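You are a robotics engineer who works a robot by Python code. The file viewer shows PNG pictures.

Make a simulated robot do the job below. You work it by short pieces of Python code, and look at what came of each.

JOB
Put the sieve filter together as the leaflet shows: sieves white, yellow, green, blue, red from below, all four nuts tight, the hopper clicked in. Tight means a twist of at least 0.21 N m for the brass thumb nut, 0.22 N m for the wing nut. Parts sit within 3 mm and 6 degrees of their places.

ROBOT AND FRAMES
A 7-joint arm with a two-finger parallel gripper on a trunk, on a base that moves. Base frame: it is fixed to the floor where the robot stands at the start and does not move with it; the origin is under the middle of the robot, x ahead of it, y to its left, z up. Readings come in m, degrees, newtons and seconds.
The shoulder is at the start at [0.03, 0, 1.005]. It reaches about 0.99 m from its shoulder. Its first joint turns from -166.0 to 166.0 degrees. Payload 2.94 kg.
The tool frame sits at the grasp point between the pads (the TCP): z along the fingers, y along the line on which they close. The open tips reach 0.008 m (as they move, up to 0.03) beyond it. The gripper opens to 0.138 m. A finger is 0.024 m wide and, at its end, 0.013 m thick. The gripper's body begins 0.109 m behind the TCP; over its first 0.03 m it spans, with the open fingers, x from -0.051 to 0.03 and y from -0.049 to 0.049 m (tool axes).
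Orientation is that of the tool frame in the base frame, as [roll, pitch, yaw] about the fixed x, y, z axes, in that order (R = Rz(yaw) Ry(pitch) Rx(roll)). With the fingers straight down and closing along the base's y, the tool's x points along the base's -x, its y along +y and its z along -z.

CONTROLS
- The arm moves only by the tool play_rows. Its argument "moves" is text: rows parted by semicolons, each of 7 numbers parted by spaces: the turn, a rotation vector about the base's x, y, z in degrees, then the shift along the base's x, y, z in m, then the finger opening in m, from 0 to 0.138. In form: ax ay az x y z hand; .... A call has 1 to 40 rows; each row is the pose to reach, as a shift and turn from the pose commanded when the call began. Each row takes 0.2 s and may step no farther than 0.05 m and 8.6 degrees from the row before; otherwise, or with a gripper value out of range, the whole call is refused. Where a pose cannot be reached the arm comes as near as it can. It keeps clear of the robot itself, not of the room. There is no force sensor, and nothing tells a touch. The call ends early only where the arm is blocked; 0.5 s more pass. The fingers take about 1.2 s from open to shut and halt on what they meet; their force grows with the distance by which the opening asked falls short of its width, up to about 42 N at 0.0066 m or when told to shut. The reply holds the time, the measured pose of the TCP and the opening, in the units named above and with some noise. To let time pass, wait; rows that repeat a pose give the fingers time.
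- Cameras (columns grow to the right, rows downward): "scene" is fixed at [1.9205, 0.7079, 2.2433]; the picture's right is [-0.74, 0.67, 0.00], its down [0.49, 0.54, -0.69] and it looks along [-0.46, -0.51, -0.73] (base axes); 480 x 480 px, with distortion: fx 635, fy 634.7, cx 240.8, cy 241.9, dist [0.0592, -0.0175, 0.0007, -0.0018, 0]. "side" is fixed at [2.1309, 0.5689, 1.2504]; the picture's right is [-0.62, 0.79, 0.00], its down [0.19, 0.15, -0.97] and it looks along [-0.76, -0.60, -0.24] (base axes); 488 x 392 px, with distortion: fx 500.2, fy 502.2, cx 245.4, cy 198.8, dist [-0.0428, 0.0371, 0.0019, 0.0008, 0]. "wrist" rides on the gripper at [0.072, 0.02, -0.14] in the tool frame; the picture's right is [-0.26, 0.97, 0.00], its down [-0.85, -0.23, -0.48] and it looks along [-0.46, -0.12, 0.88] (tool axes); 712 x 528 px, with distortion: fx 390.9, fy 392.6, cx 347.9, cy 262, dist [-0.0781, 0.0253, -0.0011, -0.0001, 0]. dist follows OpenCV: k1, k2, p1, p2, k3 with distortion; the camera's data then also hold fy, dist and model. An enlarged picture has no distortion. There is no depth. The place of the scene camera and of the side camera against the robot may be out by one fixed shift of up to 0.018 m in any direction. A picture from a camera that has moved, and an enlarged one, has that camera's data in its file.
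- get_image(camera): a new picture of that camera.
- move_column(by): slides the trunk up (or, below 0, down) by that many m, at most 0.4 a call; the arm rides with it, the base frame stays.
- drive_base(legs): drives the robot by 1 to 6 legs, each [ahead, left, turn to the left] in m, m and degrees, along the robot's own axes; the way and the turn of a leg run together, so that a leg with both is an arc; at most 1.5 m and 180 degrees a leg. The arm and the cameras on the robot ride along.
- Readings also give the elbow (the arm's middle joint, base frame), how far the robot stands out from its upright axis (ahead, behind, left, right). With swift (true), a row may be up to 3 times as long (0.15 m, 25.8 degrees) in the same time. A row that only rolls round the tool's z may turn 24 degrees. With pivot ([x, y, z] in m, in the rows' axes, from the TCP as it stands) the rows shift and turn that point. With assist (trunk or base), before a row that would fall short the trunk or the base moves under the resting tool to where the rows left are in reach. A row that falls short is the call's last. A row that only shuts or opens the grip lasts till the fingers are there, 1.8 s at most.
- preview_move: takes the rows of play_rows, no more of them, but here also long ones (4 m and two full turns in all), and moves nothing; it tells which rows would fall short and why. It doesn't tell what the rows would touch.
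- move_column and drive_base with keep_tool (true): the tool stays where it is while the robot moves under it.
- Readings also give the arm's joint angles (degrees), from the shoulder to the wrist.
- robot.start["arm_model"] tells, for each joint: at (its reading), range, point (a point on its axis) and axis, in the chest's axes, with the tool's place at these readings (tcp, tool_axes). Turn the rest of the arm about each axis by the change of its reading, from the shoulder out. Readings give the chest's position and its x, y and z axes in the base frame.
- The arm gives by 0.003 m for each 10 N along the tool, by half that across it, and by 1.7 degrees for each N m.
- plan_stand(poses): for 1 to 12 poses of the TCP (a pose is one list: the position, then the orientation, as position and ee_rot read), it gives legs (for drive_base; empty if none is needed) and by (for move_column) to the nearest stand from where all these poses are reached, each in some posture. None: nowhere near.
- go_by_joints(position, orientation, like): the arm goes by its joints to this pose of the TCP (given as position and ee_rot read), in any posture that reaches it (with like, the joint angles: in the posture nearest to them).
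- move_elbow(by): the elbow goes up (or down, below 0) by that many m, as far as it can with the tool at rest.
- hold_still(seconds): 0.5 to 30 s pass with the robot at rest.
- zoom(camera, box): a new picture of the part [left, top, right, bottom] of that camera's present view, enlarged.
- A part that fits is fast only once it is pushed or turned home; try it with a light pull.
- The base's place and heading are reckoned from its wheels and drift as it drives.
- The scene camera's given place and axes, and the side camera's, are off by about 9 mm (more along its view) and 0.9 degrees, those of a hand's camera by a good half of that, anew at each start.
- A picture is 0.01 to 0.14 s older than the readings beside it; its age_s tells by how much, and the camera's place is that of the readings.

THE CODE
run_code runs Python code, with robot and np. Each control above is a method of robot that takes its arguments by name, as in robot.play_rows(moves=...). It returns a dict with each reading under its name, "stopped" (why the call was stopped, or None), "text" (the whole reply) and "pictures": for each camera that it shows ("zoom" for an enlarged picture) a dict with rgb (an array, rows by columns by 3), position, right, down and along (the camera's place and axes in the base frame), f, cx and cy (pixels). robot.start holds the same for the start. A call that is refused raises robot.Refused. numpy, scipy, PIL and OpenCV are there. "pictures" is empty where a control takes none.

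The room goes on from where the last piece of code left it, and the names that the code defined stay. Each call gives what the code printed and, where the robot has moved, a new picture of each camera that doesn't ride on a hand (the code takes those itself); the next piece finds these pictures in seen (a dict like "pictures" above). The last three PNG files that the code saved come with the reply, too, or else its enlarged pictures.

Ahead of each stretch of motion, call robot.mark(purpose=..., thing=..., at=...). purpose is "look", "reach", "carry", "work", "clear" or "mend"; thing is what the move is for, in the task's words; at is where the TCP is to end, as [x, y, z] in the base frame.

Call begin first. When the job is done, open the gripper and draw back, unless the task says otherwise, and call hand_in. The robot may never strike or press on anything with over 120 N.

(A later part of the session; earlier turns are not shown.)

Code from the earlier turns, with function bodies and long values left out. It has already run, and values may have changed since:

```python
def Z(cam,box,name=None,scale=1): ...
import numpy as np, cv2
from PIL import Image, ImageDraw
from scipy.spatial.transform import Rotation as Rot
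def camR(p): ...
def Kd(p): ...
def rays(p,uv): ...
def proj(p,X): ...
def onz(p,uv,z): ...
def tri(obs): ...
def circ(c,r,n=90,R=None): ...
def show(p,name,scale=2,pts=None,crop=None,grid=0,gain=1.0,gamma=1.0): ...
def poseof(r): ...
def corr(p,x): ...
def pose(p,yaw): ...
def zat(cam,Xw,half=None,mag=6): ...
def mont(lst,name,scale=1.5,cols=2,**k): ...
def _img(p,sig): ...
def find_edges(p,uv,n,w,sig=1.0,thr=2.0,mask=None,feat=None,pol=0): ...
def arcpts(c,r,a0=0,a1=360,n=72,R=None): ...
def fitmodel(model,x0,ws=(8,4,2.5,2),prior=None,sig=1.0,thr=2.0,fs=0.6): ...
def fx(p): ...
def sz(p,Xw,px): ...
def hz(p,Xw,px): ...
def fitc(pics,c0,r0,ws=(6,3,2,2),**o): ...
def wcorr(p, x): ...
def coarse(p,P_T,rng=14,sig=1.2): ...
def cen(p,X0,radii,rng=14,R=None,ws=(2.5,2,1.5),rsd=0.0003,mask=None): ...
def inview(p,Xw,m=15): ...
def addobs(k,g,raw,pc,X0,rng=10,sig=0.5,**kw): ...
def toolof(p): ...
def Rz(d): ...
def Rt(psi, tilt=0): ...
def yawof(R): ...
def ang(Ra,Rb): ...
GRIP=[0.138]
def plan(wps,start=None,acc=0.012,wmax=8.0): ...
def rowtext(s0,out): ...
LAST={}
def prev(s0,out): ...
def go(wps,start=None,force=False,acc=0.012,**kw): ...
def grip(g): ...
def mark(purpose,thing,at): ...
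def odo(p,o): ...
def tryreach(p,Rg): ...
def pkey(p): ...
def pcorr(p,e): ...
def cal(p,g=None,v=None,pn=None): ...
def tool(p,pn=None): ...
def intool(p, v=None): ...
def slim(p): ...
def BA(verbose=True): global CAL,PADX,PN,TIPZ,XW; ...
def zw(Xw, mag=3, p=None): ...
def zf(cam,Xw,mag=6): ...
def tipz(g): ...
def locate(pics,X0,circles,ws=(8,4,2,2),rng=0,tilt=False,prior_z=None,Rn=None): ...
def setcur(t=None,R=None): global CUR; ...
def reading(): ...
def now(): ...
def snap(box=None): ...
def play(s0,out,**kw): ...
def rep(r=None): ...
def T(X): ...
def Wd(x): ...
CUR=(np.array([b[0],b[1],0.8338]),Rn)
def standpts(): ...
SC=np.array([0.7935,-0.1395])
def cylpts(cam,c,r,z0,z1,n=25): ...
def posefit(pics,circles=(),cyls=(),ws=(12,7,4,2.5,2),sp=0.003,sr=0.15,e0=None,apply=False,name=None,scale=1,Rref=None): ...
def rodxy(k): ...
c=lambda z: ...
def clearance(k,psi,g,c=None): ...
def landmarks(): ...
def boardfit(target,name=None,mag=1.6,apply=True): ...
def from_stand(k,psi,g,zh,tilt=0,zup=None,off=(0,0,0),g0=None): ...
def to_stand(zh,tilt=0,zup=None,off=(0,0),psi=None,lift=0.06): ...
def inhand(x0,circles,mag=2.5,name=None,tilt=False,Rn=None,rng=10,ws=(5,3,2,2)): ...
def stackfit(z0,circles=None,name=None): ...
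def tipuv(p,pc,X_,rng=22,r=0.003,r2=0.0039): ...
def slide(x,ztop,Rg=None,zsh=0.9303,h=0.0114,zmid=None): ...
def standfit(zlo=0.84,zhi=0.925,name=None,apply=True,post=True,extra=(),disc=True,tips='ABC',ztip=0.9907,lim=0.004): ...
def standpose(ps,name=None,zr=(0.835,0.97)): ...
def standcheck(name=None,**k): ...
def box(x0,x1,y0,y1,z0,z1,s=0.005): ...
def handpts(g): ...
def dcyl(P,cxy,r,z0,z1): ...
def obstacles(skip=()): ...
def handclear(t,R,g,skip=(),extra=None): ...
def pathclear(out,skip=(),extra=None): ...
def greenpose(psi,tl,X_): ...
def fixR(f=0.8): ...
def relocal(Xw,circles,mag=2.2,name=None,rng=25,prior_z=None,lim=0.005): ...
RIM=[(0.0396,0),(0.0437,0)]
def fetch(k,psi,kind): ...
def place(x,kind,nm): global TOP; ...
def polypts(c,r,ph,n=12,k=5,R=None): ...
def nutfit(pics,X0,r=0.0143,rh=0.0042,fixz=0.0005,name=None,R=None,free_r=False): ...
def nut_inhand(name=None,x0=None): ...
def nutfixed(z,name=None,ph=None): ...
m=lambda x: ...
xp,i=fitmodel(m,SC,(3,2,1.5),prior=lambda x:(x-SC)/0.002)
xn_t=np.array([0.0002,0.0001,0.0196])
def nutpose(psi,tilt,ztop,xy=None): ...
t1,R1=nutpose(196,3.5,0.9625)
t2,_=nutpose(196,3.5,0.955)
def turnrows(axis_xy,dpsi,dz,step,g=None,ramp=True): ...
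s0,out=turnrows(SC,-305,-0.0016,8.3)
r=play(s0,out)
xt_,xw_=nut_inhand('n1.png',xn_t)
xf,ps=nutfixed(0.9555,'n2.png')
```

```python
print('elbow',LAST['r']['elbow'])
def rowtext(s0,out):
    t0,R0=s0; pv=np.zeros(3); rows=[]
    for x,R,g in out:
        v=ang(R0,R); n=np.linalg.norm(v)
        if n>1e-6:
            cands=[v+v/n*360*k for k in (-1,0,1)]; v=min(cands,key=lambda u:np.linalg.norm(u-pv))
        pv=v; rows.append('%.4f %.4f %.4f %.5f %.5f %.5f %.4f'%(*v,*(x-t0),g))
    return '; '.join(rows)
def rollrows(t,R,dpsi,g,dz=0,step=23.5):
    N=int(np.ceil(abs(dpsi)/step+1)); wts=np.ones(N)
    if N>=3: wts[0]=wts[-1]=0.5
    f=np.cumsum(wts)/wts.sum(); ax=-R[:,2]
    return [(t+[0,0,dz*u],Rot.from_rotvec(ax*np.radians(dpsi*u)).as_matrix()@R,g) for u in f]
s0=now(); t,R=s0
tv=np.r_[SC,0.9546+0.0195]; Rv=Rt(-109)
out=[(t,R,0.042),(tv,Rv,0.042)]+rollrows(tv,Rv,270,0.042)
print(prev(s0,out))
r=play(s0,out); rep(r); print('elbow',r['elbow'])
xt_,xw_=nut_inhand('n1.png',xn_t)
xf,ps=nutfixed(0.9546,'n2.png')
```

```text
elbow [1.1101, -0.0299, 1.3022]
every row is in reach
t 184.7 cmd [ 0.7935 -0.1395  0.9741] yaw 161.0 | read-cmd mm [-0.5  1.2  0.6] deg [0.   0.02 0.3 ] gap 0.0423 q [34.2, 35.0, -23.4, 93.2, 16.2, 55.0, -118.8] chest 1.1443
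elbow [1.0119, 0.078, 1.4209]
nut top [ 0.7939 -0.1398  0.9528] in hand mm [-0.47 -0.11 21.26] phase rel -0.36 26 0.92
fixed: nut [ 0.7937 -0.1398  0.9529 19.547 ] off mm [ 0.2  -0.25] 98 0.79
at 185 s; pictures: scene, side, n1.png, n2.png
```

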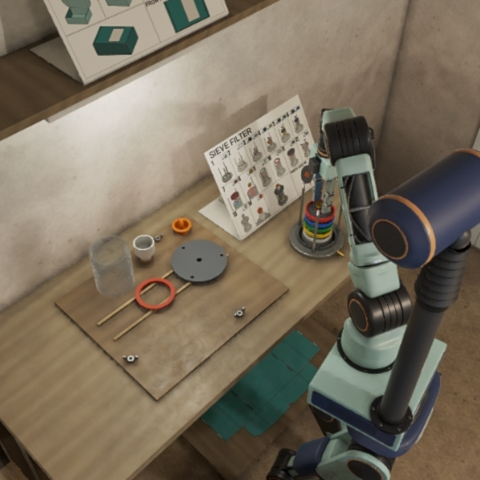

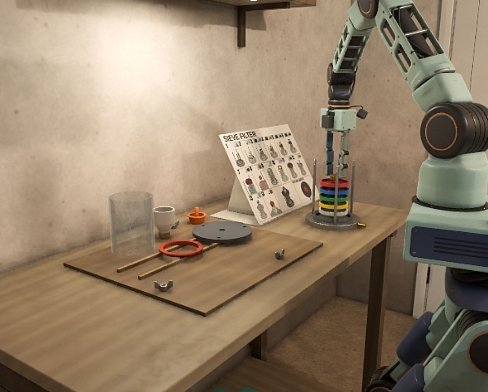

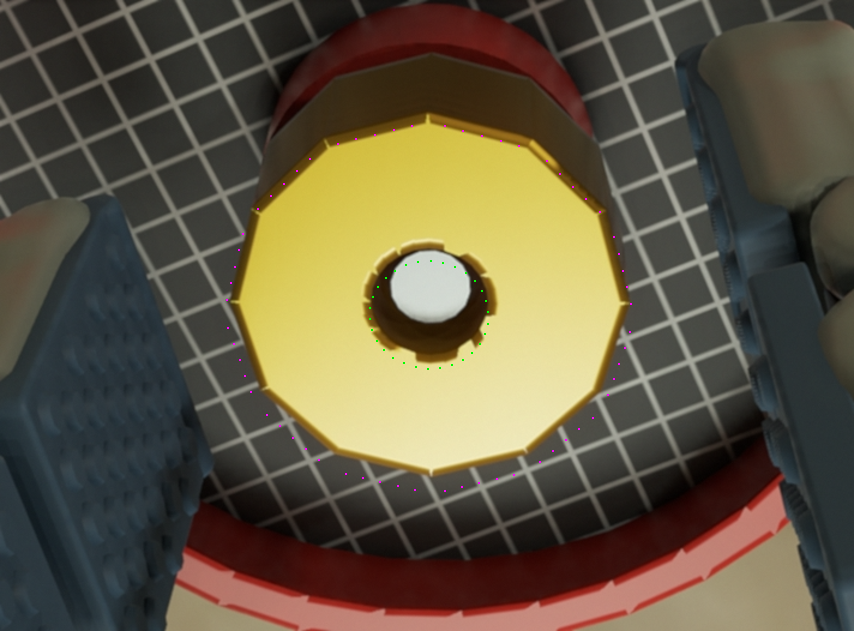

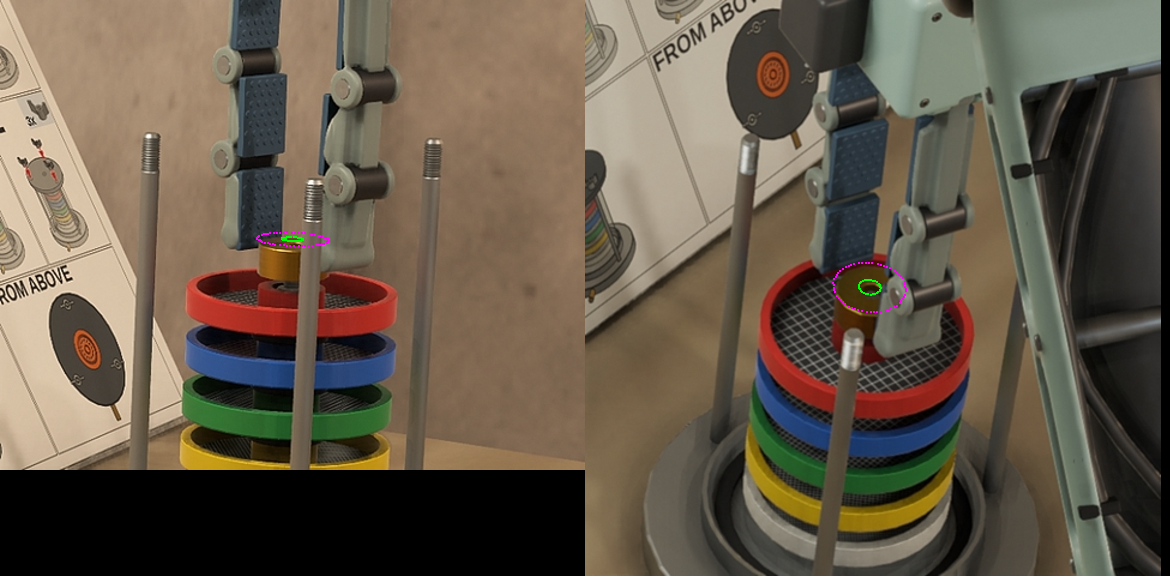

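```python
def nutall(z0,name=None,fixed=True):
    pw=cal(zw(c(z0),5)); best=None
    for dz in (0,-0.002,0.002,-0.004):
        x,i=nutfit([pw],c(z0+dz),r=0.0147,rh=0.0044,fixz=0.01)
        if best is None or i['n']*i['inl']>best[0]: best=(i['n']*i['inl'],x,i)
    _,x,i=best; print('wrist nut',x[:4],'in hand',np.round(T(x[:3])*1e3,2),'phase rel',round((x[3]-yawof(CUR[1])+15)%30-15,2),i['n'],round(i['inl'],2))
    ims=[show(pw,None,0.9,pts=[polypts(x[:3],0.0147,x[3])[0]])]
    if fixed:
        ps=cal(zf('side',c(x[2]))); zz=np.arange(0.930,0.9601,0.002)
        u=proj(ps,[c(z)+[0.0147*0.57,-0.0147*0.82,0] for z in zz])
        im=show(ps,None,4,crop=[170,150,320,290],pts=[u-[4,0]]); d=ImageDraw.Draw(im)
        for z,(a_,b_) in zip(zz,u): d.text(((a_-170-14)*4,(b_-150)*4-4),'%d'%round(z*1e3),fill=(255,255,255))
        ims.append(im)
    if name: mont(ims,name)
    return x
xq=nutall(0.950,'n1.png')
```

```text
wrist nut [ 0.7946 -0.1404  0.9483 10.7153] in hand [-1.38 -0.47 25.76] phase rel -0.28 67 0.99
at 185 s; pictures: n1.png
```

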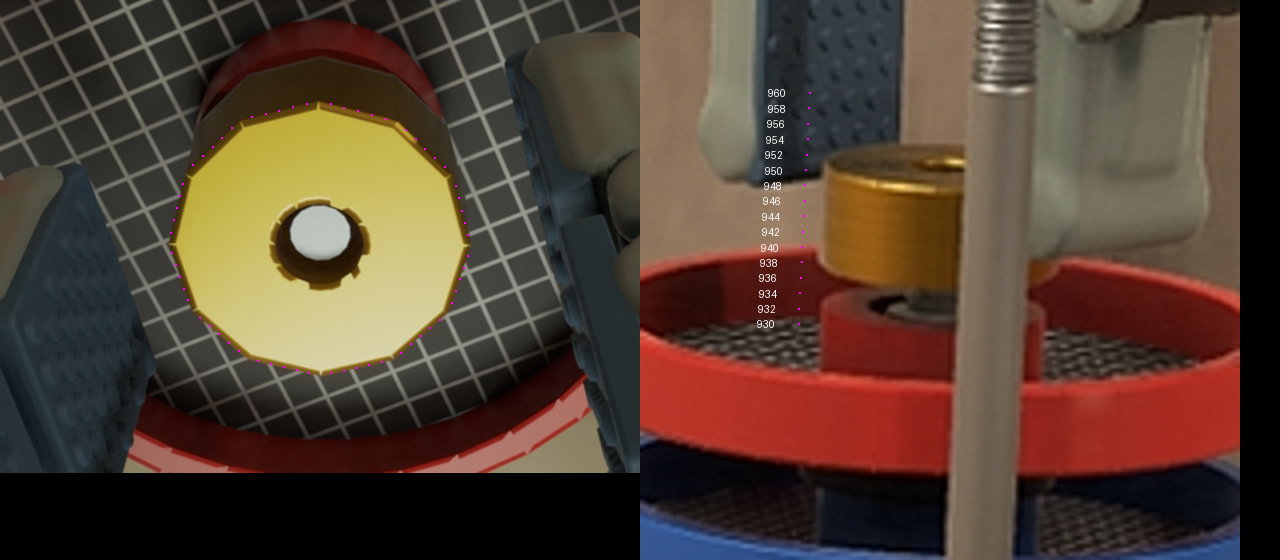

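```python
def nutz(z0,name=None):
    # height of the nut's lower front edge and upper edge in the side camera
    ps=cal(zf('side',c(0.945)))
    o={'feat':(0.3,1,-1)}
    m=lambda x:[(ps,*arcpts(c(x[0]-0.0125)+[0.0003,0.0005,0],0.015,-50,35,n=40))]
    best=None
    for dz in (0,-0.0015,0.0015):
        x,i=fitmodel(m,[z0+dz],(2.5,2,1.5))
        if best is None or i['n']*i['inl']>best[0]: best=(i['n']*i['inl'],x,i)
    _,x,i=best
    im=show(ps,None,5,crop=[180,160,310,260],pts=[m(x)[0][1][::3]])
    if name: im.save(name)
    print('side: nut top z %.4f'%x[0],i['n'],round(i['inl'],2)); return x[0],im
z_,im0=nutz(0.951)
t,R=now()
tg_=np.r_[SC,z_+0.0195]
s0=now(); out=[(tg_,R,0.042),(tg_,R,0.0245)]
r=play(s0,out); rep(r)
s0=now(); t,R=s0
out=[(t+[0,0,-0.0015],R,0.0245)]+rollrows(t+[0,0,-0.0015],R,-270,0.0245,dz=-0.0015)
try: r=play(s0,out)
except robot.Refused as e:
    print('refused',e); out=[(t+[0,0,-0.0025],R,0.0245)]+rollrows(t+[0,0,-0.0025],R,-270,0.0245); r=play(s0,out)
rep(r); print('elbow',r['elbow'])
xq=nutall(CUR[0][2]-0.02,'n1.png'); z_,im1=nutz(z_-0.001); mont([im0,im1],'n2.png')
```

```text
side: nut top z 0.9505 30 1.0
t 186.5 cmd [ 0.7935 -0.1395  0.97  ] yaw 161.0 | read-cmd mm [0.9 2.  1.5] deg [-0.02  0.02  0.56] gap 0.0286 q [34.3, 35.4, -23.2, 93.3, 16.3, 54.5, -119.1] chest 1.1443
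t 189.7 cmd [ 0.7935 -0.1395  0.967 ] yaw -109.0 | read-cmd mm [0.4 1.  3.5] deg [-0.12 -0.12  0.37] gap 0.0286 q [6.3, 60.6, -75.3, 93.2, 60.7, 75.7, 122.5] chest 1.1438
elbow [1.1184, -0.0253, 1.3123]
wrist nut [ 0.7938 -0.1389  0.946  10.6373] in hand [-0.69 -0.06 21.02] phase rel -0.36 67 0.97
side: nut top z 0.9497 29 0.86
at 190 s; pictures: scene, side, n1.png, n2.png
```

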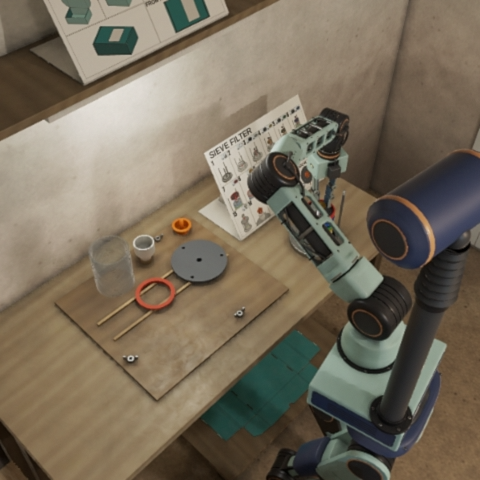

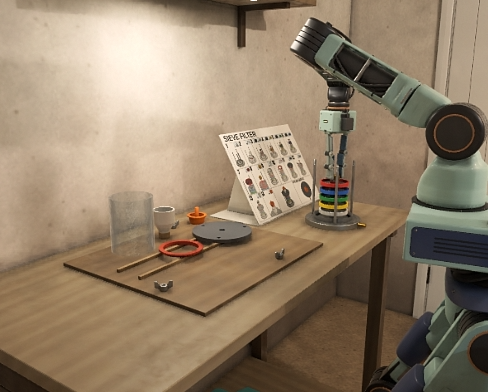

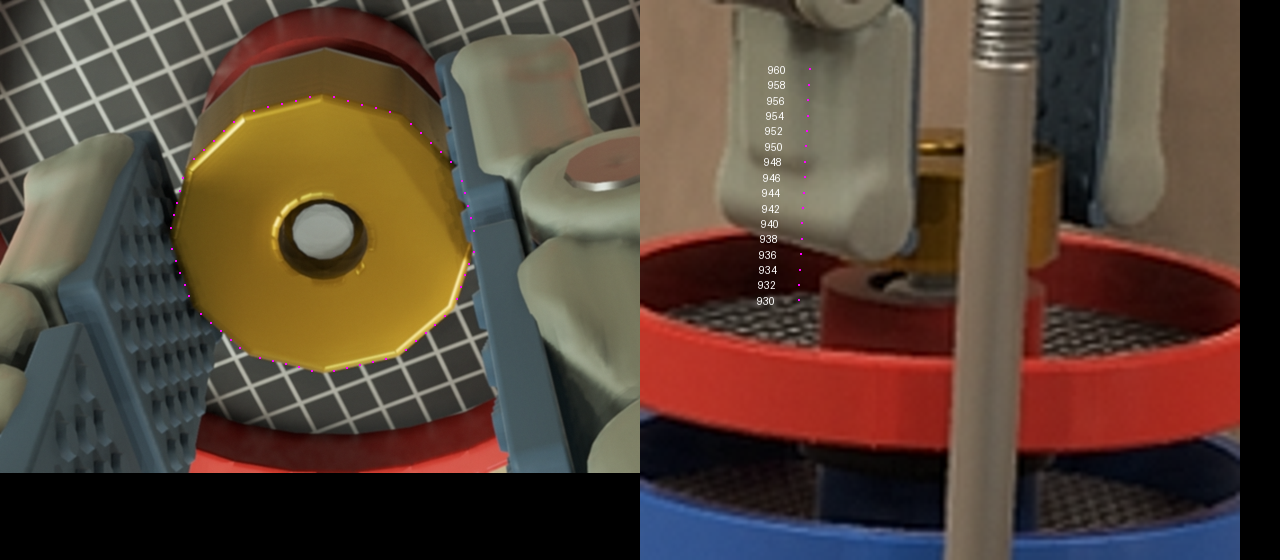

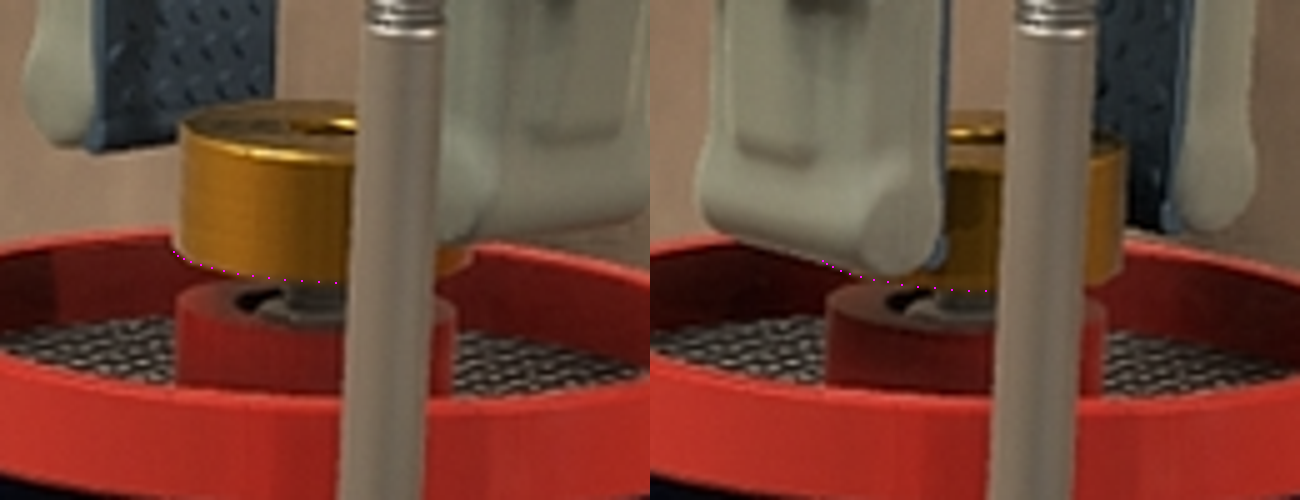

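```python
PSIC=-109.0
def windback(dpsi,xy,ztcp,gopen):
    global PSIC
    s0=now(); t,R=s0; t2=np.r_[xy,ztcp]
    out=[(t,R,gopen)]; rr=rollrows(t,R,dpsi,gopen); N=len(rr)
    out+=[(t+(t2-t)*min(1,(k+1)/4),b,g) for k,(a,b,g) in enumerate(rr)]
    r=play(s0,out); PSIC+=dpsi; return r
def stroke(dpsi,gclose,pitch=0.00125,step=23.5):
    global PSIC
    s0=now(); t,R=s0
    out=([(t,R,gclose)] if GRIP[0]!=gclose else [])+rollrows(t,R,-dpsi,gclose,dz=-pitch*dpsi/360,step=step)
    r=play(s0,out); PSIC-=dpsi; return r
zn=0.9496; ims=[]
for k in range(3):
    r=windback(191-PSIC,SC,zn+0.0205,0.040); rep(r)
    zs,im=nutz(zn); ims.append(im); xq=nutall(zn,None,False)
    assert abs(zs-zn)<0.0007
    r=stroke(270,0.0245); rep(r); zn=zs-0.00094
    xq=nutall(zn,None,False)
r=windback(191-PSIC,SC,zn+0.0205,0.040); rep(r)
zs,im=nutz(zn); ims.append(im); mont(ims,'n2.png'); xq=nutall(zn,'n1.png'); standcheck()
```

```text
t 193.5 cmd [ 0.7935 -0.1395  0.9701] yaw -169.0 | read-cmd mm [0.5 2.5 3. ] deg [-0.04  0.01  0.44] gap 0.0405 q [39.0, 34.4, -16.5, 93.2, 11.4, 54.0, -145.2] chest 1.1447
side: nut top z 0.9496 37 0.97
wrist nut [ 0.7948 -0.1396  0.9466 10.697 ] in hand [-1.24 -0.39 23.47] phase rel -0.3 76 1.0
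t 197.2 cmd [ 0.7935 -0.1395  0.9692] yaw -79.0 | read-cmd mm [1.2 1.  2.3] deg [ 0.02 -0.02  0.19] gap 0.0289 q [7.1, 57.6, -71.9, 93.1, 57.1, 73.0, 94.5] chest 1.1444
wrist nut [ 0.7933 -0.1385  0.9461 10.5018] in hand [-1.03 -0.   23.03] phase rel -0.5 72 1.0
t 201.3 cmd [ 0.7935 -0.1395  0.9691] yaw -169.0 | read-cmd mm [-0.4  2.3  0.8] deg [-0.24 -0.29  0.24] gap 0.0406 q [38.7, 34.7, -17.4, 93.2, 12.6, 54.0, -146.1] chest 1.1448
side: nut top z 0.9487 38 1.0
wrist nut [ 0.7948 -0.1395  0.9461 10.6793] in hand [-1.32 -0.3  23.01] phase rel -0.32 68 1.0
t 205.1 cmd [ 0.7935 -0.1395  0.9682] yaw -79.0 | read-cmd mm [0.8 1.4 1.9] deg [ 0.15 -0.13  0.07] gap 0.0288 q [7.3, 57.7, -71.7, 93.0, 57.1, 73.1, 94.6] chest 1.1438
wrist nut [ 0.7933 -0.1384  0.9458 10.853 ] in hand [-1.06 -0.04 22.37] phase rel -0.15 73 0.99
t 208.6 cmd [ 0.7935 -0.1395  0.9683] yaw -169.0 | read-cmd mm [-0.6  0.7  2.2] deg [-0.18 -0.28  0.5 ] gap 0.0402 q [38.6, 34.8, -17.5, 93.3, 12.7, 53.8, -146.4] chest 1.1444
side: nut top z 0.9478 36 1.0
wrist nut [ 0.7954 -0.1395  0.9441 10.4936] in hand [-1.84 -0.39 24.2 ] phase rel -0.51 49 0.94
t 212.4 cmd [ 0.7935 -0.1395  0.9673] yaw -79.0 | read-cmd mm [ 0.4 -0.2  1.4] deg [-0.02 -0.04  0.35] gap 0.0289 q [7.2, 58.1, -71.8, 93.1, 57.5, 73.0, 94.4] chest 1.1443
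wrist nut [ 0.7933 -0.1381  0.9449 10.5138] in hand [-1.4  -0.04 22.44] phase rel -0.49 66 1.0
t 215.9 cmd [ 0.7935 -0.1395  0.9674] yaw -169.0 | read-cmd mm [0.5 0.9 1. ] deg [-0.08 -0.05  0.47] gap 0.0402 q [38.9, 34.8, -16.8, 93.3, 12.0, 53.7, -145.9] chest 1.144
side: nut top z 0.9469 39 1.0
wrist nut [ 0.7943 -0.1398  0.9444 10.4176] in hand [-0.73 -0.42 23.02] phase rel -0.58 73 1.0
stand moved mm,mm,deg [ 0.42  0.26 -0.08] 0.93 494
at 216 s; pictures: scene, side, n2.png, n1.png
```

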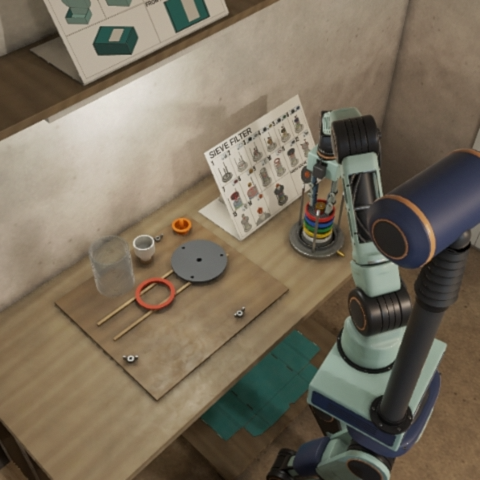

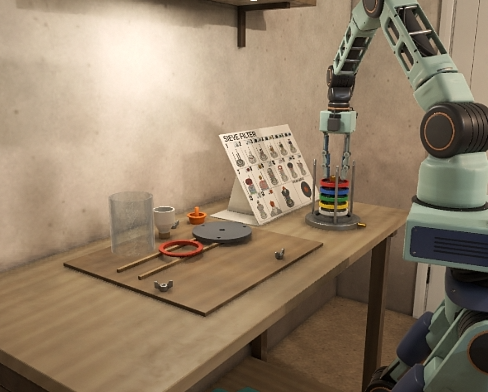

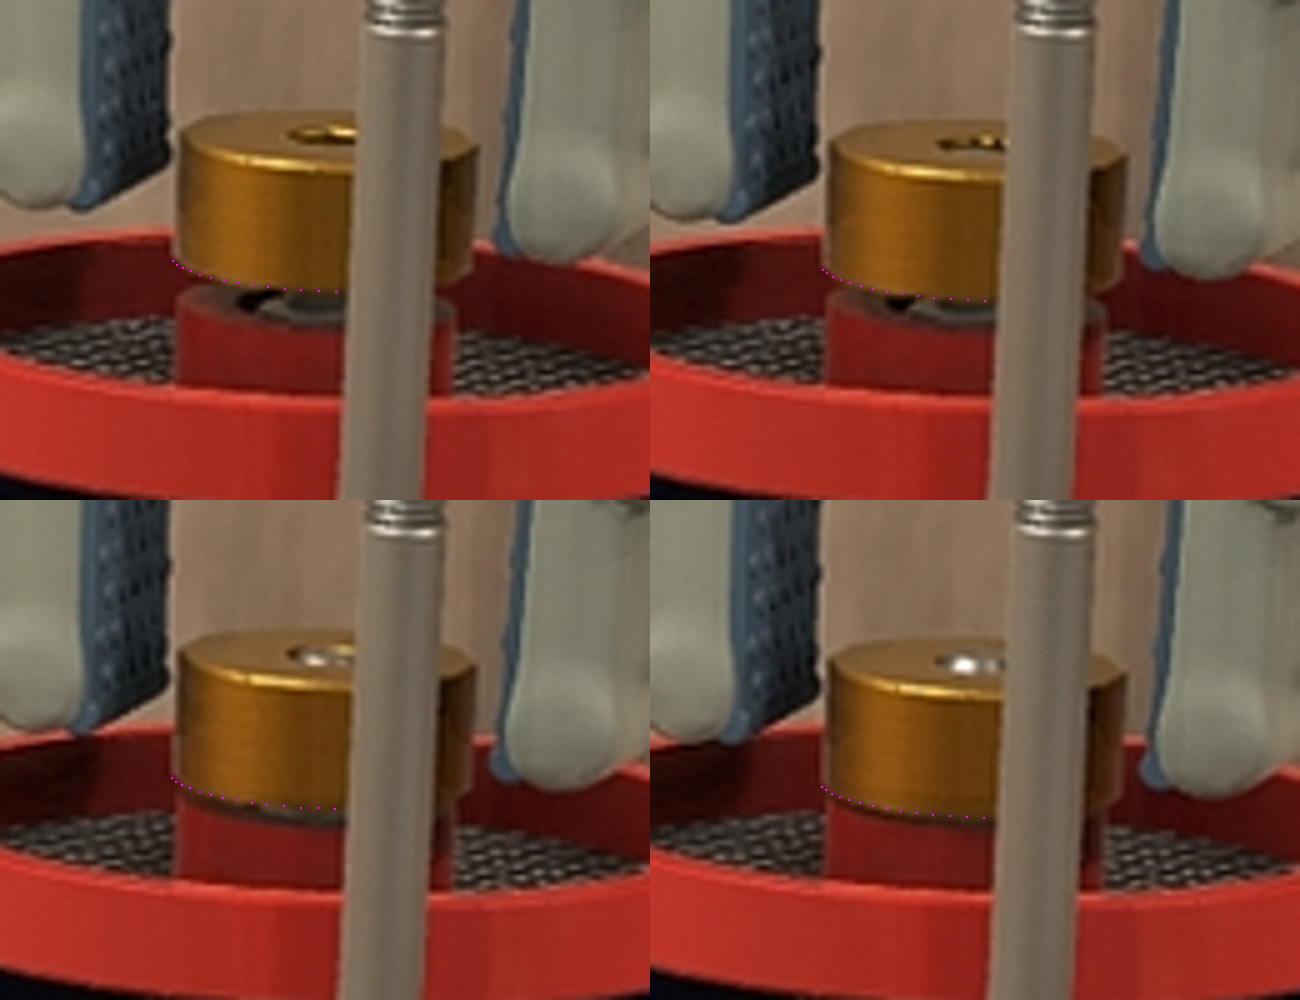

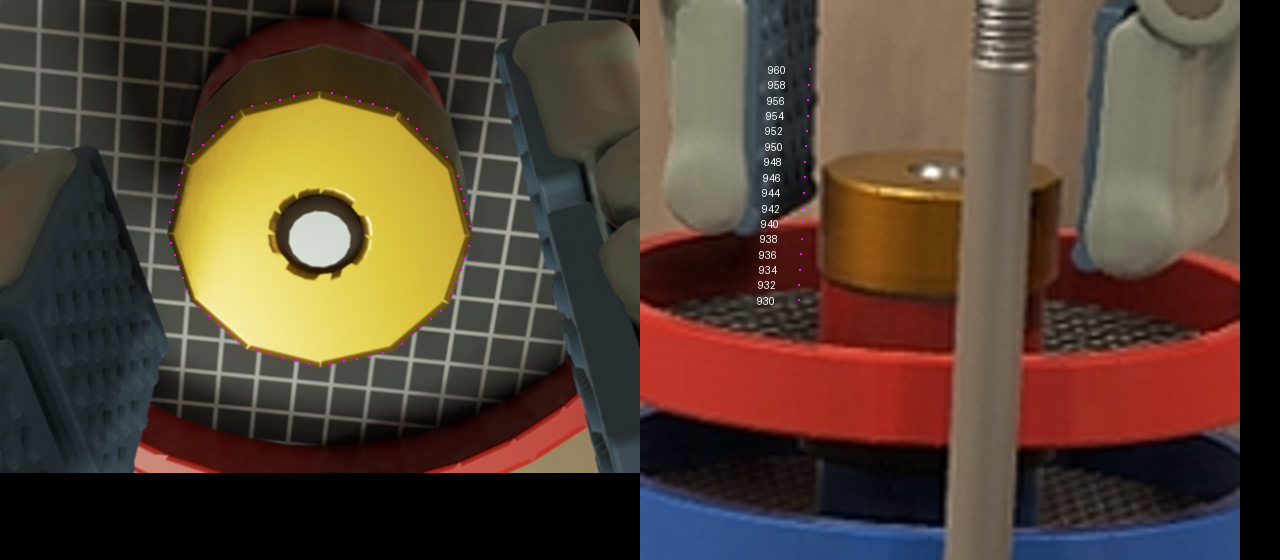

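```python
def twist(name=None,zr=(0.85,0.985)):
    w=snap(); tr,Rr=reading()
    res=posefit([w],circles=[(c(0.9313),0.0442),(c(0.9313),0.040)],cyls=[(rodxy(k),0.00395,*zr) for k in 'ABC'],ws=(5,3,2,1.5),sr=0.3,sp=0.0015,Rref=Rr,name=name)
    return ang(CUR[1],res[1])[2]
r=stroke(240,0.0245); rep(r)
twist('n1.png'); xq=nutall(0.946,None,False); standcheck(); zs,im=nutz(0.946,'n2.png')
```

```text
t 219.6 cmd [ 0.7935 -0.1395  0.9665] yaw -49.0 | read-cmd mm [0.7 1.4 1.9] deg [0.03 0.03 0.5 ] gap 0.0289 q [8.7, 54.5, -67.2, 93.4, 53.3, 69.5, 66.4] chest 1.1445
posefit mm [0.35 0.19 1.58] deg [-0.17  0.09  0.58] n 206 inl 0.92
wrist nut [ 0.7931 -0.1391  0.9444 10.2982] in hand [-0.57  0.   22.15] phase rel -0.7 66 1.0
stand moved mm,mm,deg [ 1.16  0.65 -0.09] 0.94 398
side: nut top z 0.9460 38 1.0
at 220 s; pictures: scene, side, n1.png, n2.png
```

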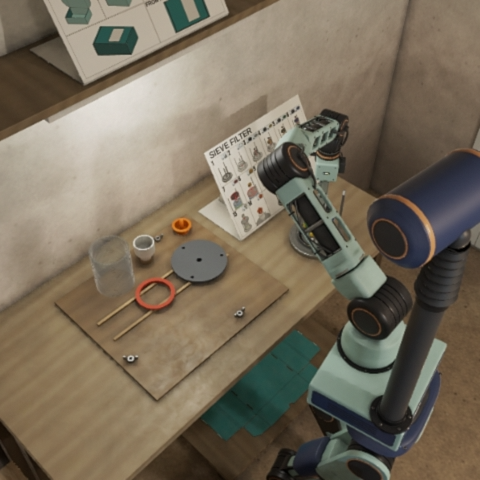

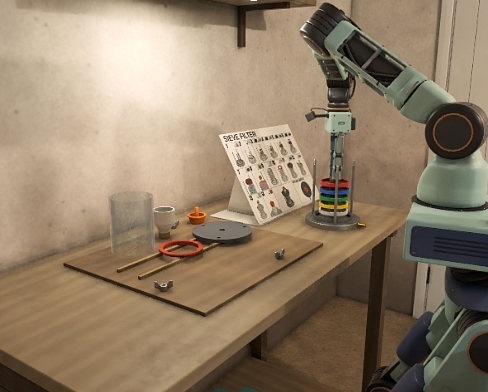

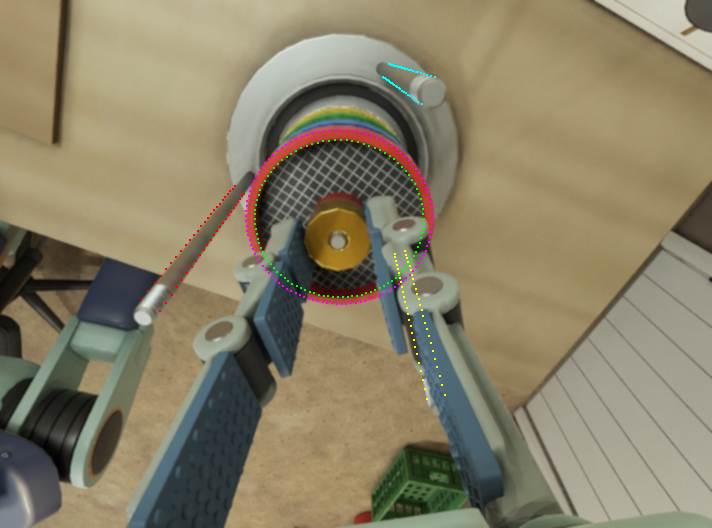

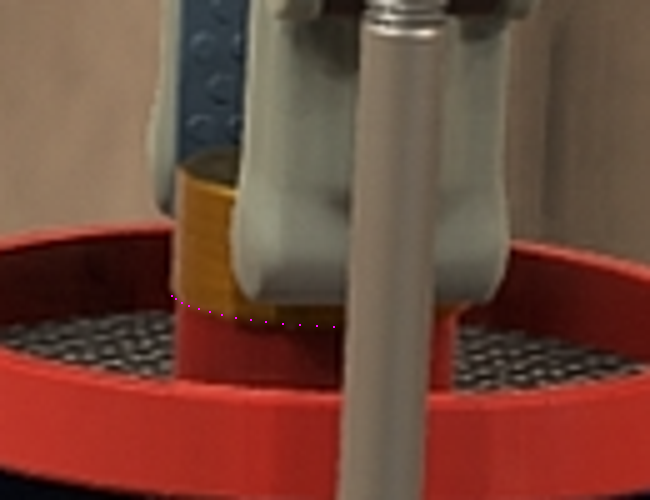

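```python
def step(d,g):
    global PSIC
    s0=now(); t,R=s0
    out=[(t+[0,0,-0.00125*d/360*u],Rz(-d*u)@R,g) for u in (0.5,1)]
    r=play(s0,out); PSIC-=d; return r
for k in range(3):
    r=step(20,0.0245); rep(r)
    tw=twist(); xq=nutall(0.946,None,False); sm=standcheck()
    slip=(xq[3]-yawof(CUR[1])+15)%30-15
    if tw>1.1 or abs(sm[2])>0.5 or abs(slip)>2: print('resistance'); break
nutz(0.9458,'n2.png'); print(PSIC)
```

```text
t 220.3 cmd [ 0.7935 -0.1395  0.9665] yaw -69.0 | read-cmd mm [0.3 0.5 2.3] deg [-0.1   0.09  0.14] gap 0.0289 q [7.8, 56.4, -69.8, 93.4, 55.7, 71.3, 85.2] chest 1.1445
<string>:5: RuntimeWarning: invalid value encountered in sqrt
Traceback (most recent call last):
  File "code76", line 9, in <module>
    tw=twist(); xq=nutall(0.946,None,False); sm=standcheck()
  File "code75", line 4, in twist
    res=posefit([w],circles=[(c(0.9313),0.0442),(c(0.9313),0.040)],cyls=[(rodxy(k),0.00395,*zr) for k in 'ABC'],ws=(5,3,2,1.5),sr=0.3,sp=0.0015,Rref=Rr,name=name)
ValueError: array must not contain infs or NaNs
at 220 s; pictures: scene, side
```

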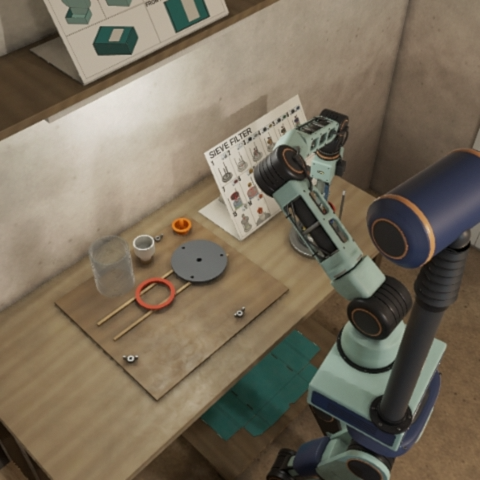

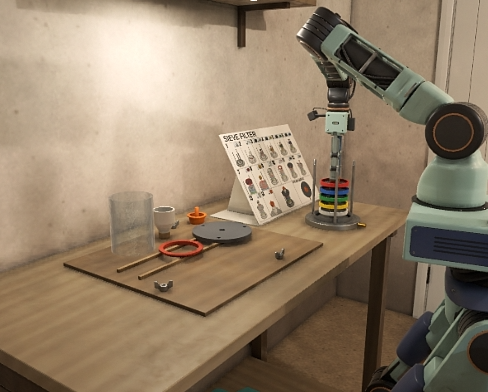

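```python
def twist(name=None,zr=(0.85,0.985)):
    w=snap(); tr,Rr=reading(); cp=cal(w)['position']
    ks=[k for k in 'ABC' if np.linalg.norm(rodxy(k)-cp[:2])>0.02]
    tips=[(np.r_[rodxy(k),0.9907],0.003) for k in 'ABC' if inview(cal(w),np.r_[rodxy(k),0.9907])]
    res=posefit([w],circles=[(c(0.9313),0.0442),(c(0.9313),0.040)]+tips,cyls=[(rodxy(k),0.00395,*zr) for k in ks],ws=(5,3,2,1.5),sr=0.3,sp=0.0015,Rref=Rr,name=name)
    return ang(CUR[1],res[1])[2]
def chk():
    tw=twist('n1.png'); xq=nutall(0.946,None,False); sm=standcheck()
    slip=(xq[3]-yawof(CUR[1])+15)%30-15
    return tw>1.1 or abs(sm[2])>0.5 or abs(slip)>2
for k in range(3):
    if chk(): print('resistance'); break
    if k==2: break
    r=step(20,0.0245); rep(r)
nutz(0.9458,'n2.png'); print(PSIC)
```

```text
posefit mm [0.26 0.25 0.1 ] deg [ 0.62 -0.    0.05] n 247 inl 0.92
wrist nut [ 0.7933 -0.139   0.9443 20.6844] in hand [-0.57 -0.01 22.13] phase rel -0.32 67 0.99
stand moved mm,mm,deg [ 1.13  0.62 -0.13] 0.96 376
t 221.0 cmd [ 0.7935 -0.1395  0.9664] yaw -89.0 | read-cmd mm [0.4 2.5 2.1] deg [-0.04 -0.08  0.19] gap 0.0289 q [6.8, 58.9, -73.0, 93.5, 58.9, 73.6, 103.5] chest 1.1442
posefit mm [0.12 0.08 0.6 ] deg [0.   0.04 0.2 ] n 275 inl 0.95
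wrist nut [ 0.7935 -0.139   0.9443  0.5783] in hand [-0.54  0.02 22.11] phase rel -0.42 67 0.96
stand moved mm,mm,deg [ 1.05  0.57 -0.14] 0.96 374
t 221.7 cmd [ 0.7935 -0.1395  0.9663] yaw -109.0 | read-cmd mm [1.4 0.4 0.9] deg [-0.05 -0.19  0.45] gap 0.0289 q [6.0, 61.7, -76.0, 93.4, 61.8, 76.2, 121.7] chest 1.1447
posefit mm [ 0.01 -0.05  0.44] deg [0.13 0.03 0.47] n 297 inl 0.92
wrist nut [ 0.7938 -0.1389  0.9439 10.3623] in hand [-0.69 -0.03 22.48] phase rel -0.64 65 0.97
stand moved mm,mm,deg [ 1.17  0.65 -0.12] 0.96 388
side: nut top z 0.9459 35 1.0
-109.0
at 222 s; pictures: scene, side, n1.png, n2.png
```

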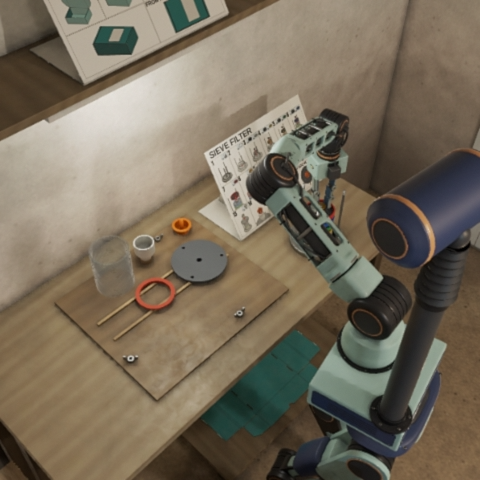

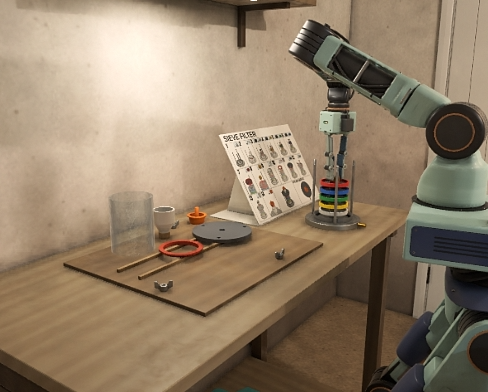

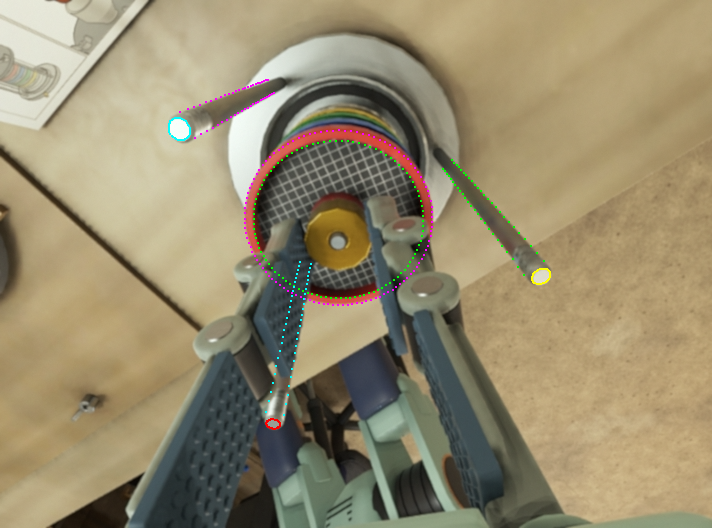

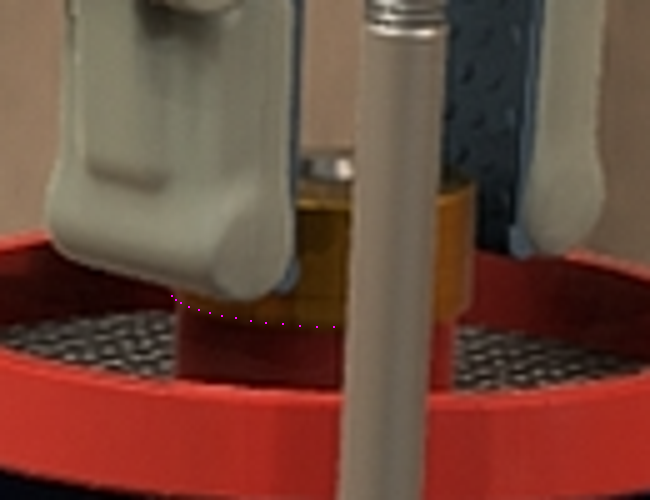

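```python
r=windback(210,SC,0.9663,0.040); rep(r)
chk()
grip(0.0245)
for k in range(6):
    r=step(20,0.0245); rep(r)
    if chk(): print('resistance'); break
nutz(0.9458,'n2.png'); print(PSIC)
```

```text
t 224.5 cmd [ 0.7935 -0.1395  0.9663] yaw 101.0 | read-cmd mm [0.3 2.  1.9] deg [-0.09  0.05  0.66] gap 0.0405 q [24.9, 39.2, -37.2, 93.5, 27.2, 56.6, -67.0] chest 1.1442
posefit mm [-0.95  0.5   0.23] deg [-0.02 -0.04  0.4 ] n 313 inl 0.94
wrist nut [ 0.7937 -0.1392  0.9466 10.7194] in hand [ 0.27  0.26 19.66] phase rel -0.28 44 0.93
stand moved mm,mm,deg [ 0.17  0.13 -0.1 ] 0.94 434
t 225.6 cmd [ 0.7935 -0.1395  0.9663] yaw 101.0 | read-cmd mm [-0.1  1.6  1.8] deg [ 0.02 -0.01  0.34] gap 0.0286 q [24.8, 39.2, -37.3, 93.5, 27.2, 56.7, -66.6] chest 1.1442
t 226.5 cmd [ 0.7935 -0.1395  0.9662] yaw 81.0 | read-cmd mm [1.3 0.7 1.4] deg [0.05 0.04 0.28] gap 0.0286 q [21.5, 41.1, -42.4, 93.5, 31.4, 58.0, -49.7] chest 1.1454
posefit mm [0.04 0.66 0.33] deg [-0.03 -0.09  0.18] n 298 inl 0.98
wrist nut [ 0.7934 -0.1405  0.9443 21.1099] in hand [-1.01  0.02 21.9 ] phase rel 0.11 62 0.9
stand moved mm,mm,deg [ 0.19  0.15 -0.09] 0.93 435
t 227.3 cmd [ 0.7935 -0.1395  0.9662] yaw 61.0 | read-cmd mm [0.6 1.7 1. ] deg [ 0.1  -0.06  0.52] gap 0.0286 q [19.3, 42.6, -46.1, 93.4, 34.5, 59.3, -31.9] chest 1.1453
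posefit mm [0.28 0.62 0.38] deg [ 0.05 -0.15  0.34] n 253 inl 0.95
wrist nut [ 0.7931 -0.1404  0.9443  0.7129] in hand [-0.97  0.03 21.84] phase rel -0.29 60 0.95
stand moved mm,mm,deg [ 0.37  0.26 -0.11] 0.92 426
t 228.1 cmd [ 0.7935 -0.1395  0.9661] yaw 41.0 | read-cmd mm [0.9 2.3 1.6] deg [-0.19  0.08  0.71] gap 0.0286 q [16.4, 44.5, -51.0, 93.6, 38.6, 60.9, -15.1] chest 1.1435
posefit mm [0.56 0.66 0.73] deg [ 0.03 -0.12  0.71] n 232 inl 0.97
wrist nut [ 0.7926 -0.1402  0.9439 10.5166] in hand [-1.12 -0.02 22.14] phase rel -0.48 61 0.93
stand moved mm,mm,deg [ 0.63  0.42 -0.1 ] 0.92 425
t 228.8 cmd [ 0.7935 -0.1395  0.966 ] yaw 21.0 | read-cmd mm [1.  1.3 0.4] deg [ 0.07 -0.04  0.99] gap 0.0291 q [14.6, 46.3, -54.4, 93.3, 41.5, 62.6, 2.8] chest 1.1436
posefit mm [0.13 0.13 0.65] deg [0.13 0.06 1.04] n 267 inl 0.97
wrist nut [ 0.793  -0.1397  0.9441 23.0965] in hand [-0.51 -0.03 21.92] phase rel 2.1 62 0.9
stand moved mm,mm,deg [ 0.87  0.54 -0.11] 0.92 421
resistance
side: nut top z 0.9456 33 1.0
21.0
at 229 s; pictures: scene, side, n1.png, n2.png
```

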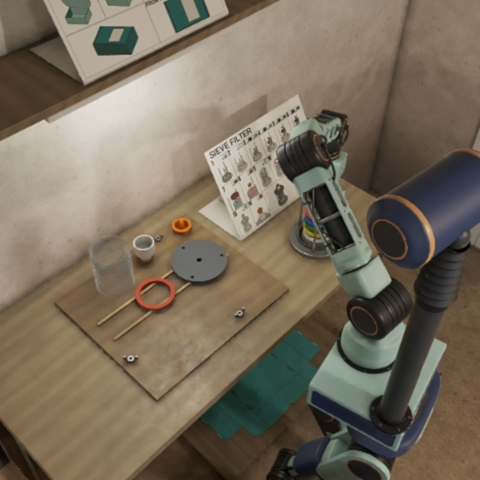

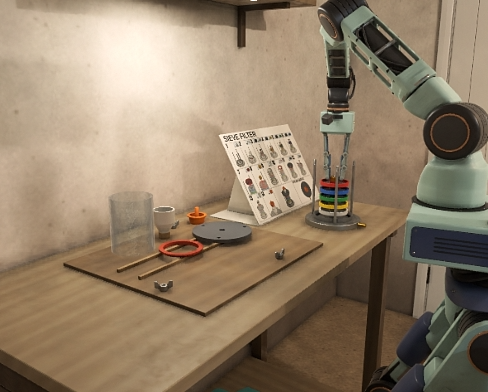

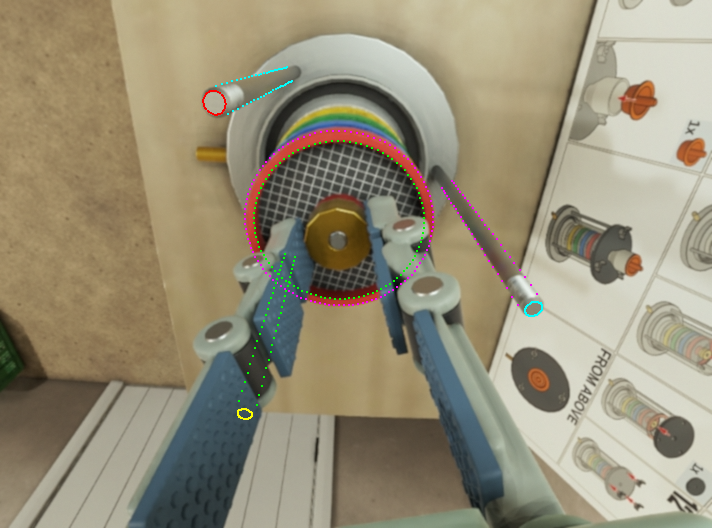

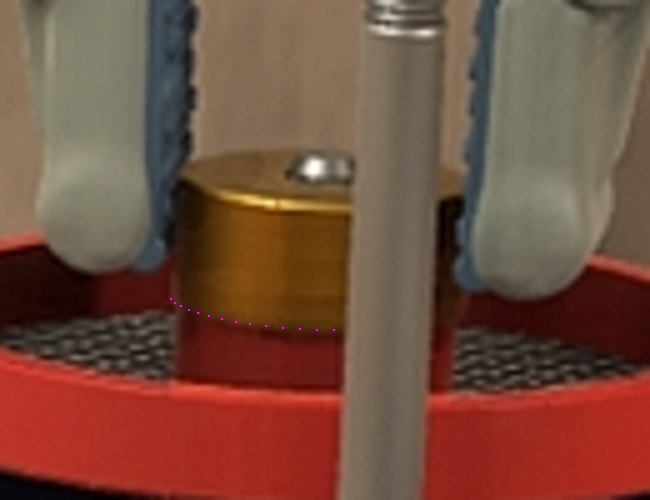

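```python
r=step(8,0.0245); rep(r); chk()
mark('clear','brass thumb nut',CUR[0])
grip(0.042); chk()
stackfit(0.9315,RIM,'n2.png')
```

```text
t 229.5 cmd [ 0.7935 -0.1395  0.966 ] yaw 13.0 | read-cmd mm [-1.7  0.6  2. ] deg [-0.11 -0.14  1.25] gap 0.0297 q [14.0, 47.1, -55.7, 93.3, 42.7, 63.3, 9.8] chest 1.1436
posefit mm [-0.33  0.05  0.54] deg [-0.02 -0.08  1.14] n 295 inl 0.93
wrist nut [ 0.7933 -0.1395  0.9439 21.568 ] in hand [-0.16 -0.01 22.07] phase rel 8.57 62 0.95
stand moved mm,mm,deg [ 1.18  0.71 -0.11] 0.93 407
t 230.1 cmd [ 0.7935 -0.1395  0.966 ] yaw 13.0 | read-cmd mm [-0.2  1.1  2.1] deg [-0.11 -0.06  0.26] gap 0.0422 q [13.9, 47.2, -55.9, 93.3, 42.9, 63.4, 10.8] chest 1.1436
posefit mm [-0.25  0.09  0.5 ] deg [-0.12 -0.07  0.12] n 313 inl 0.95
wrist nut [ 0.7933 -0.1395  0.9439 22.5907] in hand [-0.25 -0.02 22.07] phase rel 9.59 70 0.99
stand moved mm,mm,deg [ 0.89  0.53 -0.11] 0.93 401
stack top [ 0.7938 -0.139   0.9316] off mm [0.34 0.5 ] tilt [ 0.56 -0.49] 159 0.67
at 230 s; pictures: scene, side, n1.png, n2.png
```

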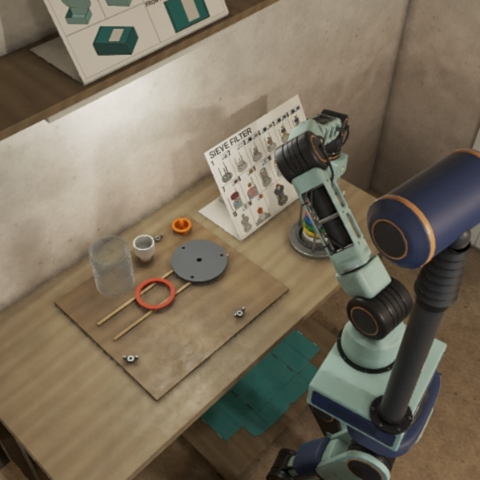

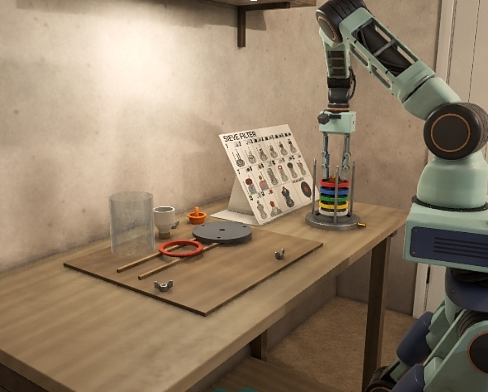

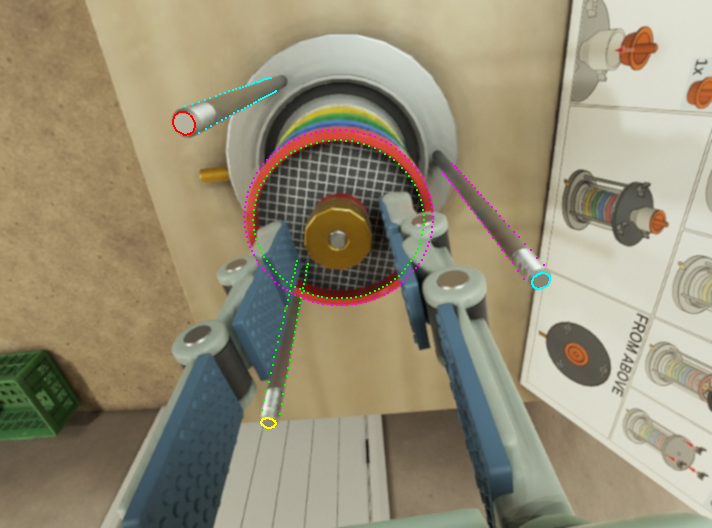

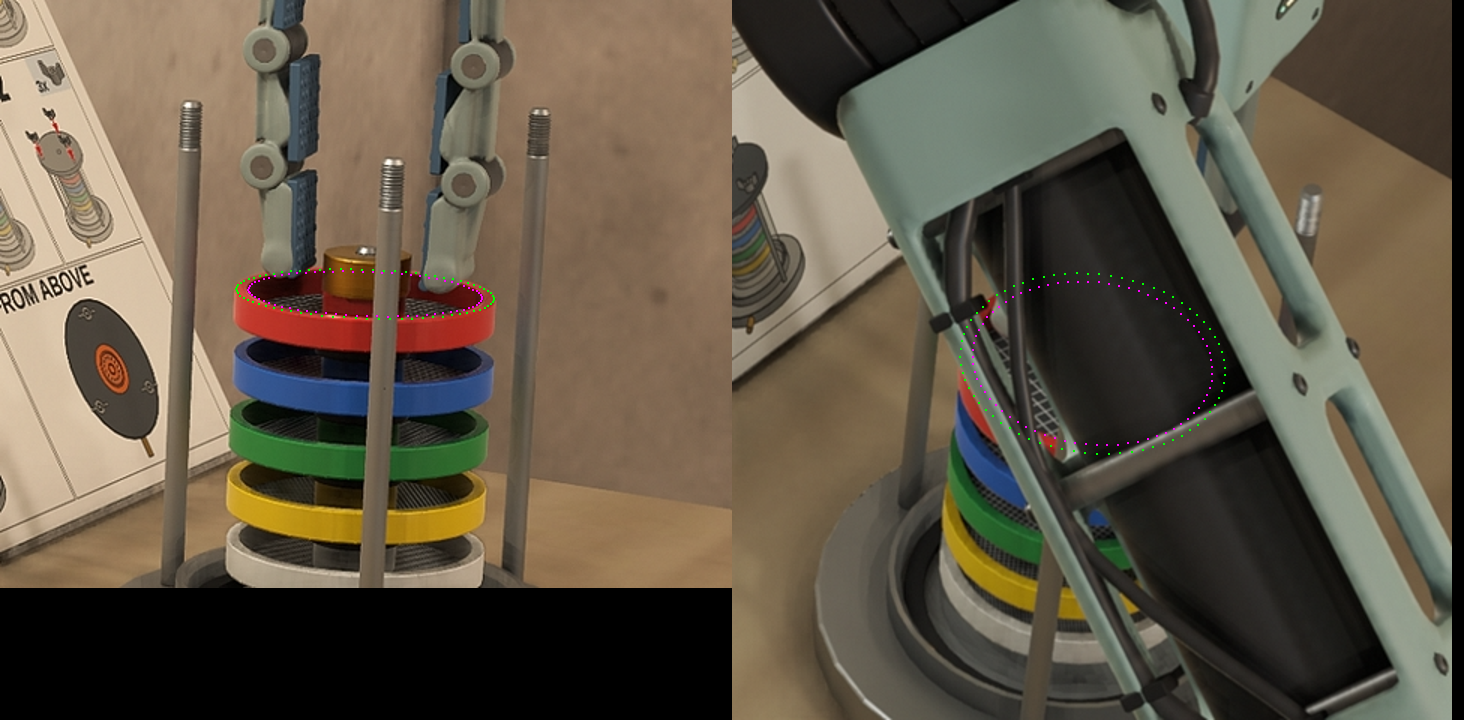

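```python
tu=XW['tube']
Rtu=Rt(110,13); ttu=np.r_[tu[:2],0.933]-Rtu@[0,0,0.005]
print(np.linalg.norm(ttu-0.272*Rtu[:,2]-[1.0996,0.2928,1.146]),np.linalg.norm(ttu+[0,0,0.05]-0.272*Rtu[:,2]-[1.0996,0.2928,1.146]))
t,R=now()
wps=[dict(p=[t[0],t[1],1.047],v=0.036,b=0.022),dict(p=[0.93,-0.15,1.045],R=Rt(45,3),g=0.128,gat=0.9,b=0.06),dict(p=[1.33,-0.33,1.02],R=Rtu,b=0.06),dict(p=ttu+[-0.002,0.006,0.05])]
s0,out=plan(wps); print(len(out),pathclear(out),prev(s0,out))
mark('reach','clear tube',ttu)
go(wps); print(LAST['r']['elbow'])
fixR(); w=snap()
L=[l for l in landmarks() if inview(cal(w),l[0],5)]
show(cal(w),'a.png',1.8,pts=[circ(l[0],l[1]) for l in L]+[circ(tu,0.0553),circ([tu[0],tu[1],0.8075],0.0553)])
```

```text
0.684420814729171 0.6903780865794432
22 (0.0196, 'finger+', 'rodA', 0) every row is in reach
t 235.0 cmd [ 1.3586 -0.3971  0.9879] yaw 110.0 | read-cmd mm [1.1 2.6 1.5] deg [-0.17  0.12  0.44] gap 0.1283 q [-16.6, 61.6, -31.8, 44.6, 30.5, 66.3, -10.9] chest 1.1444
[1.2617, 0.0061, 1.2914]
at 235 s; pictures: scene, side, a.png
```

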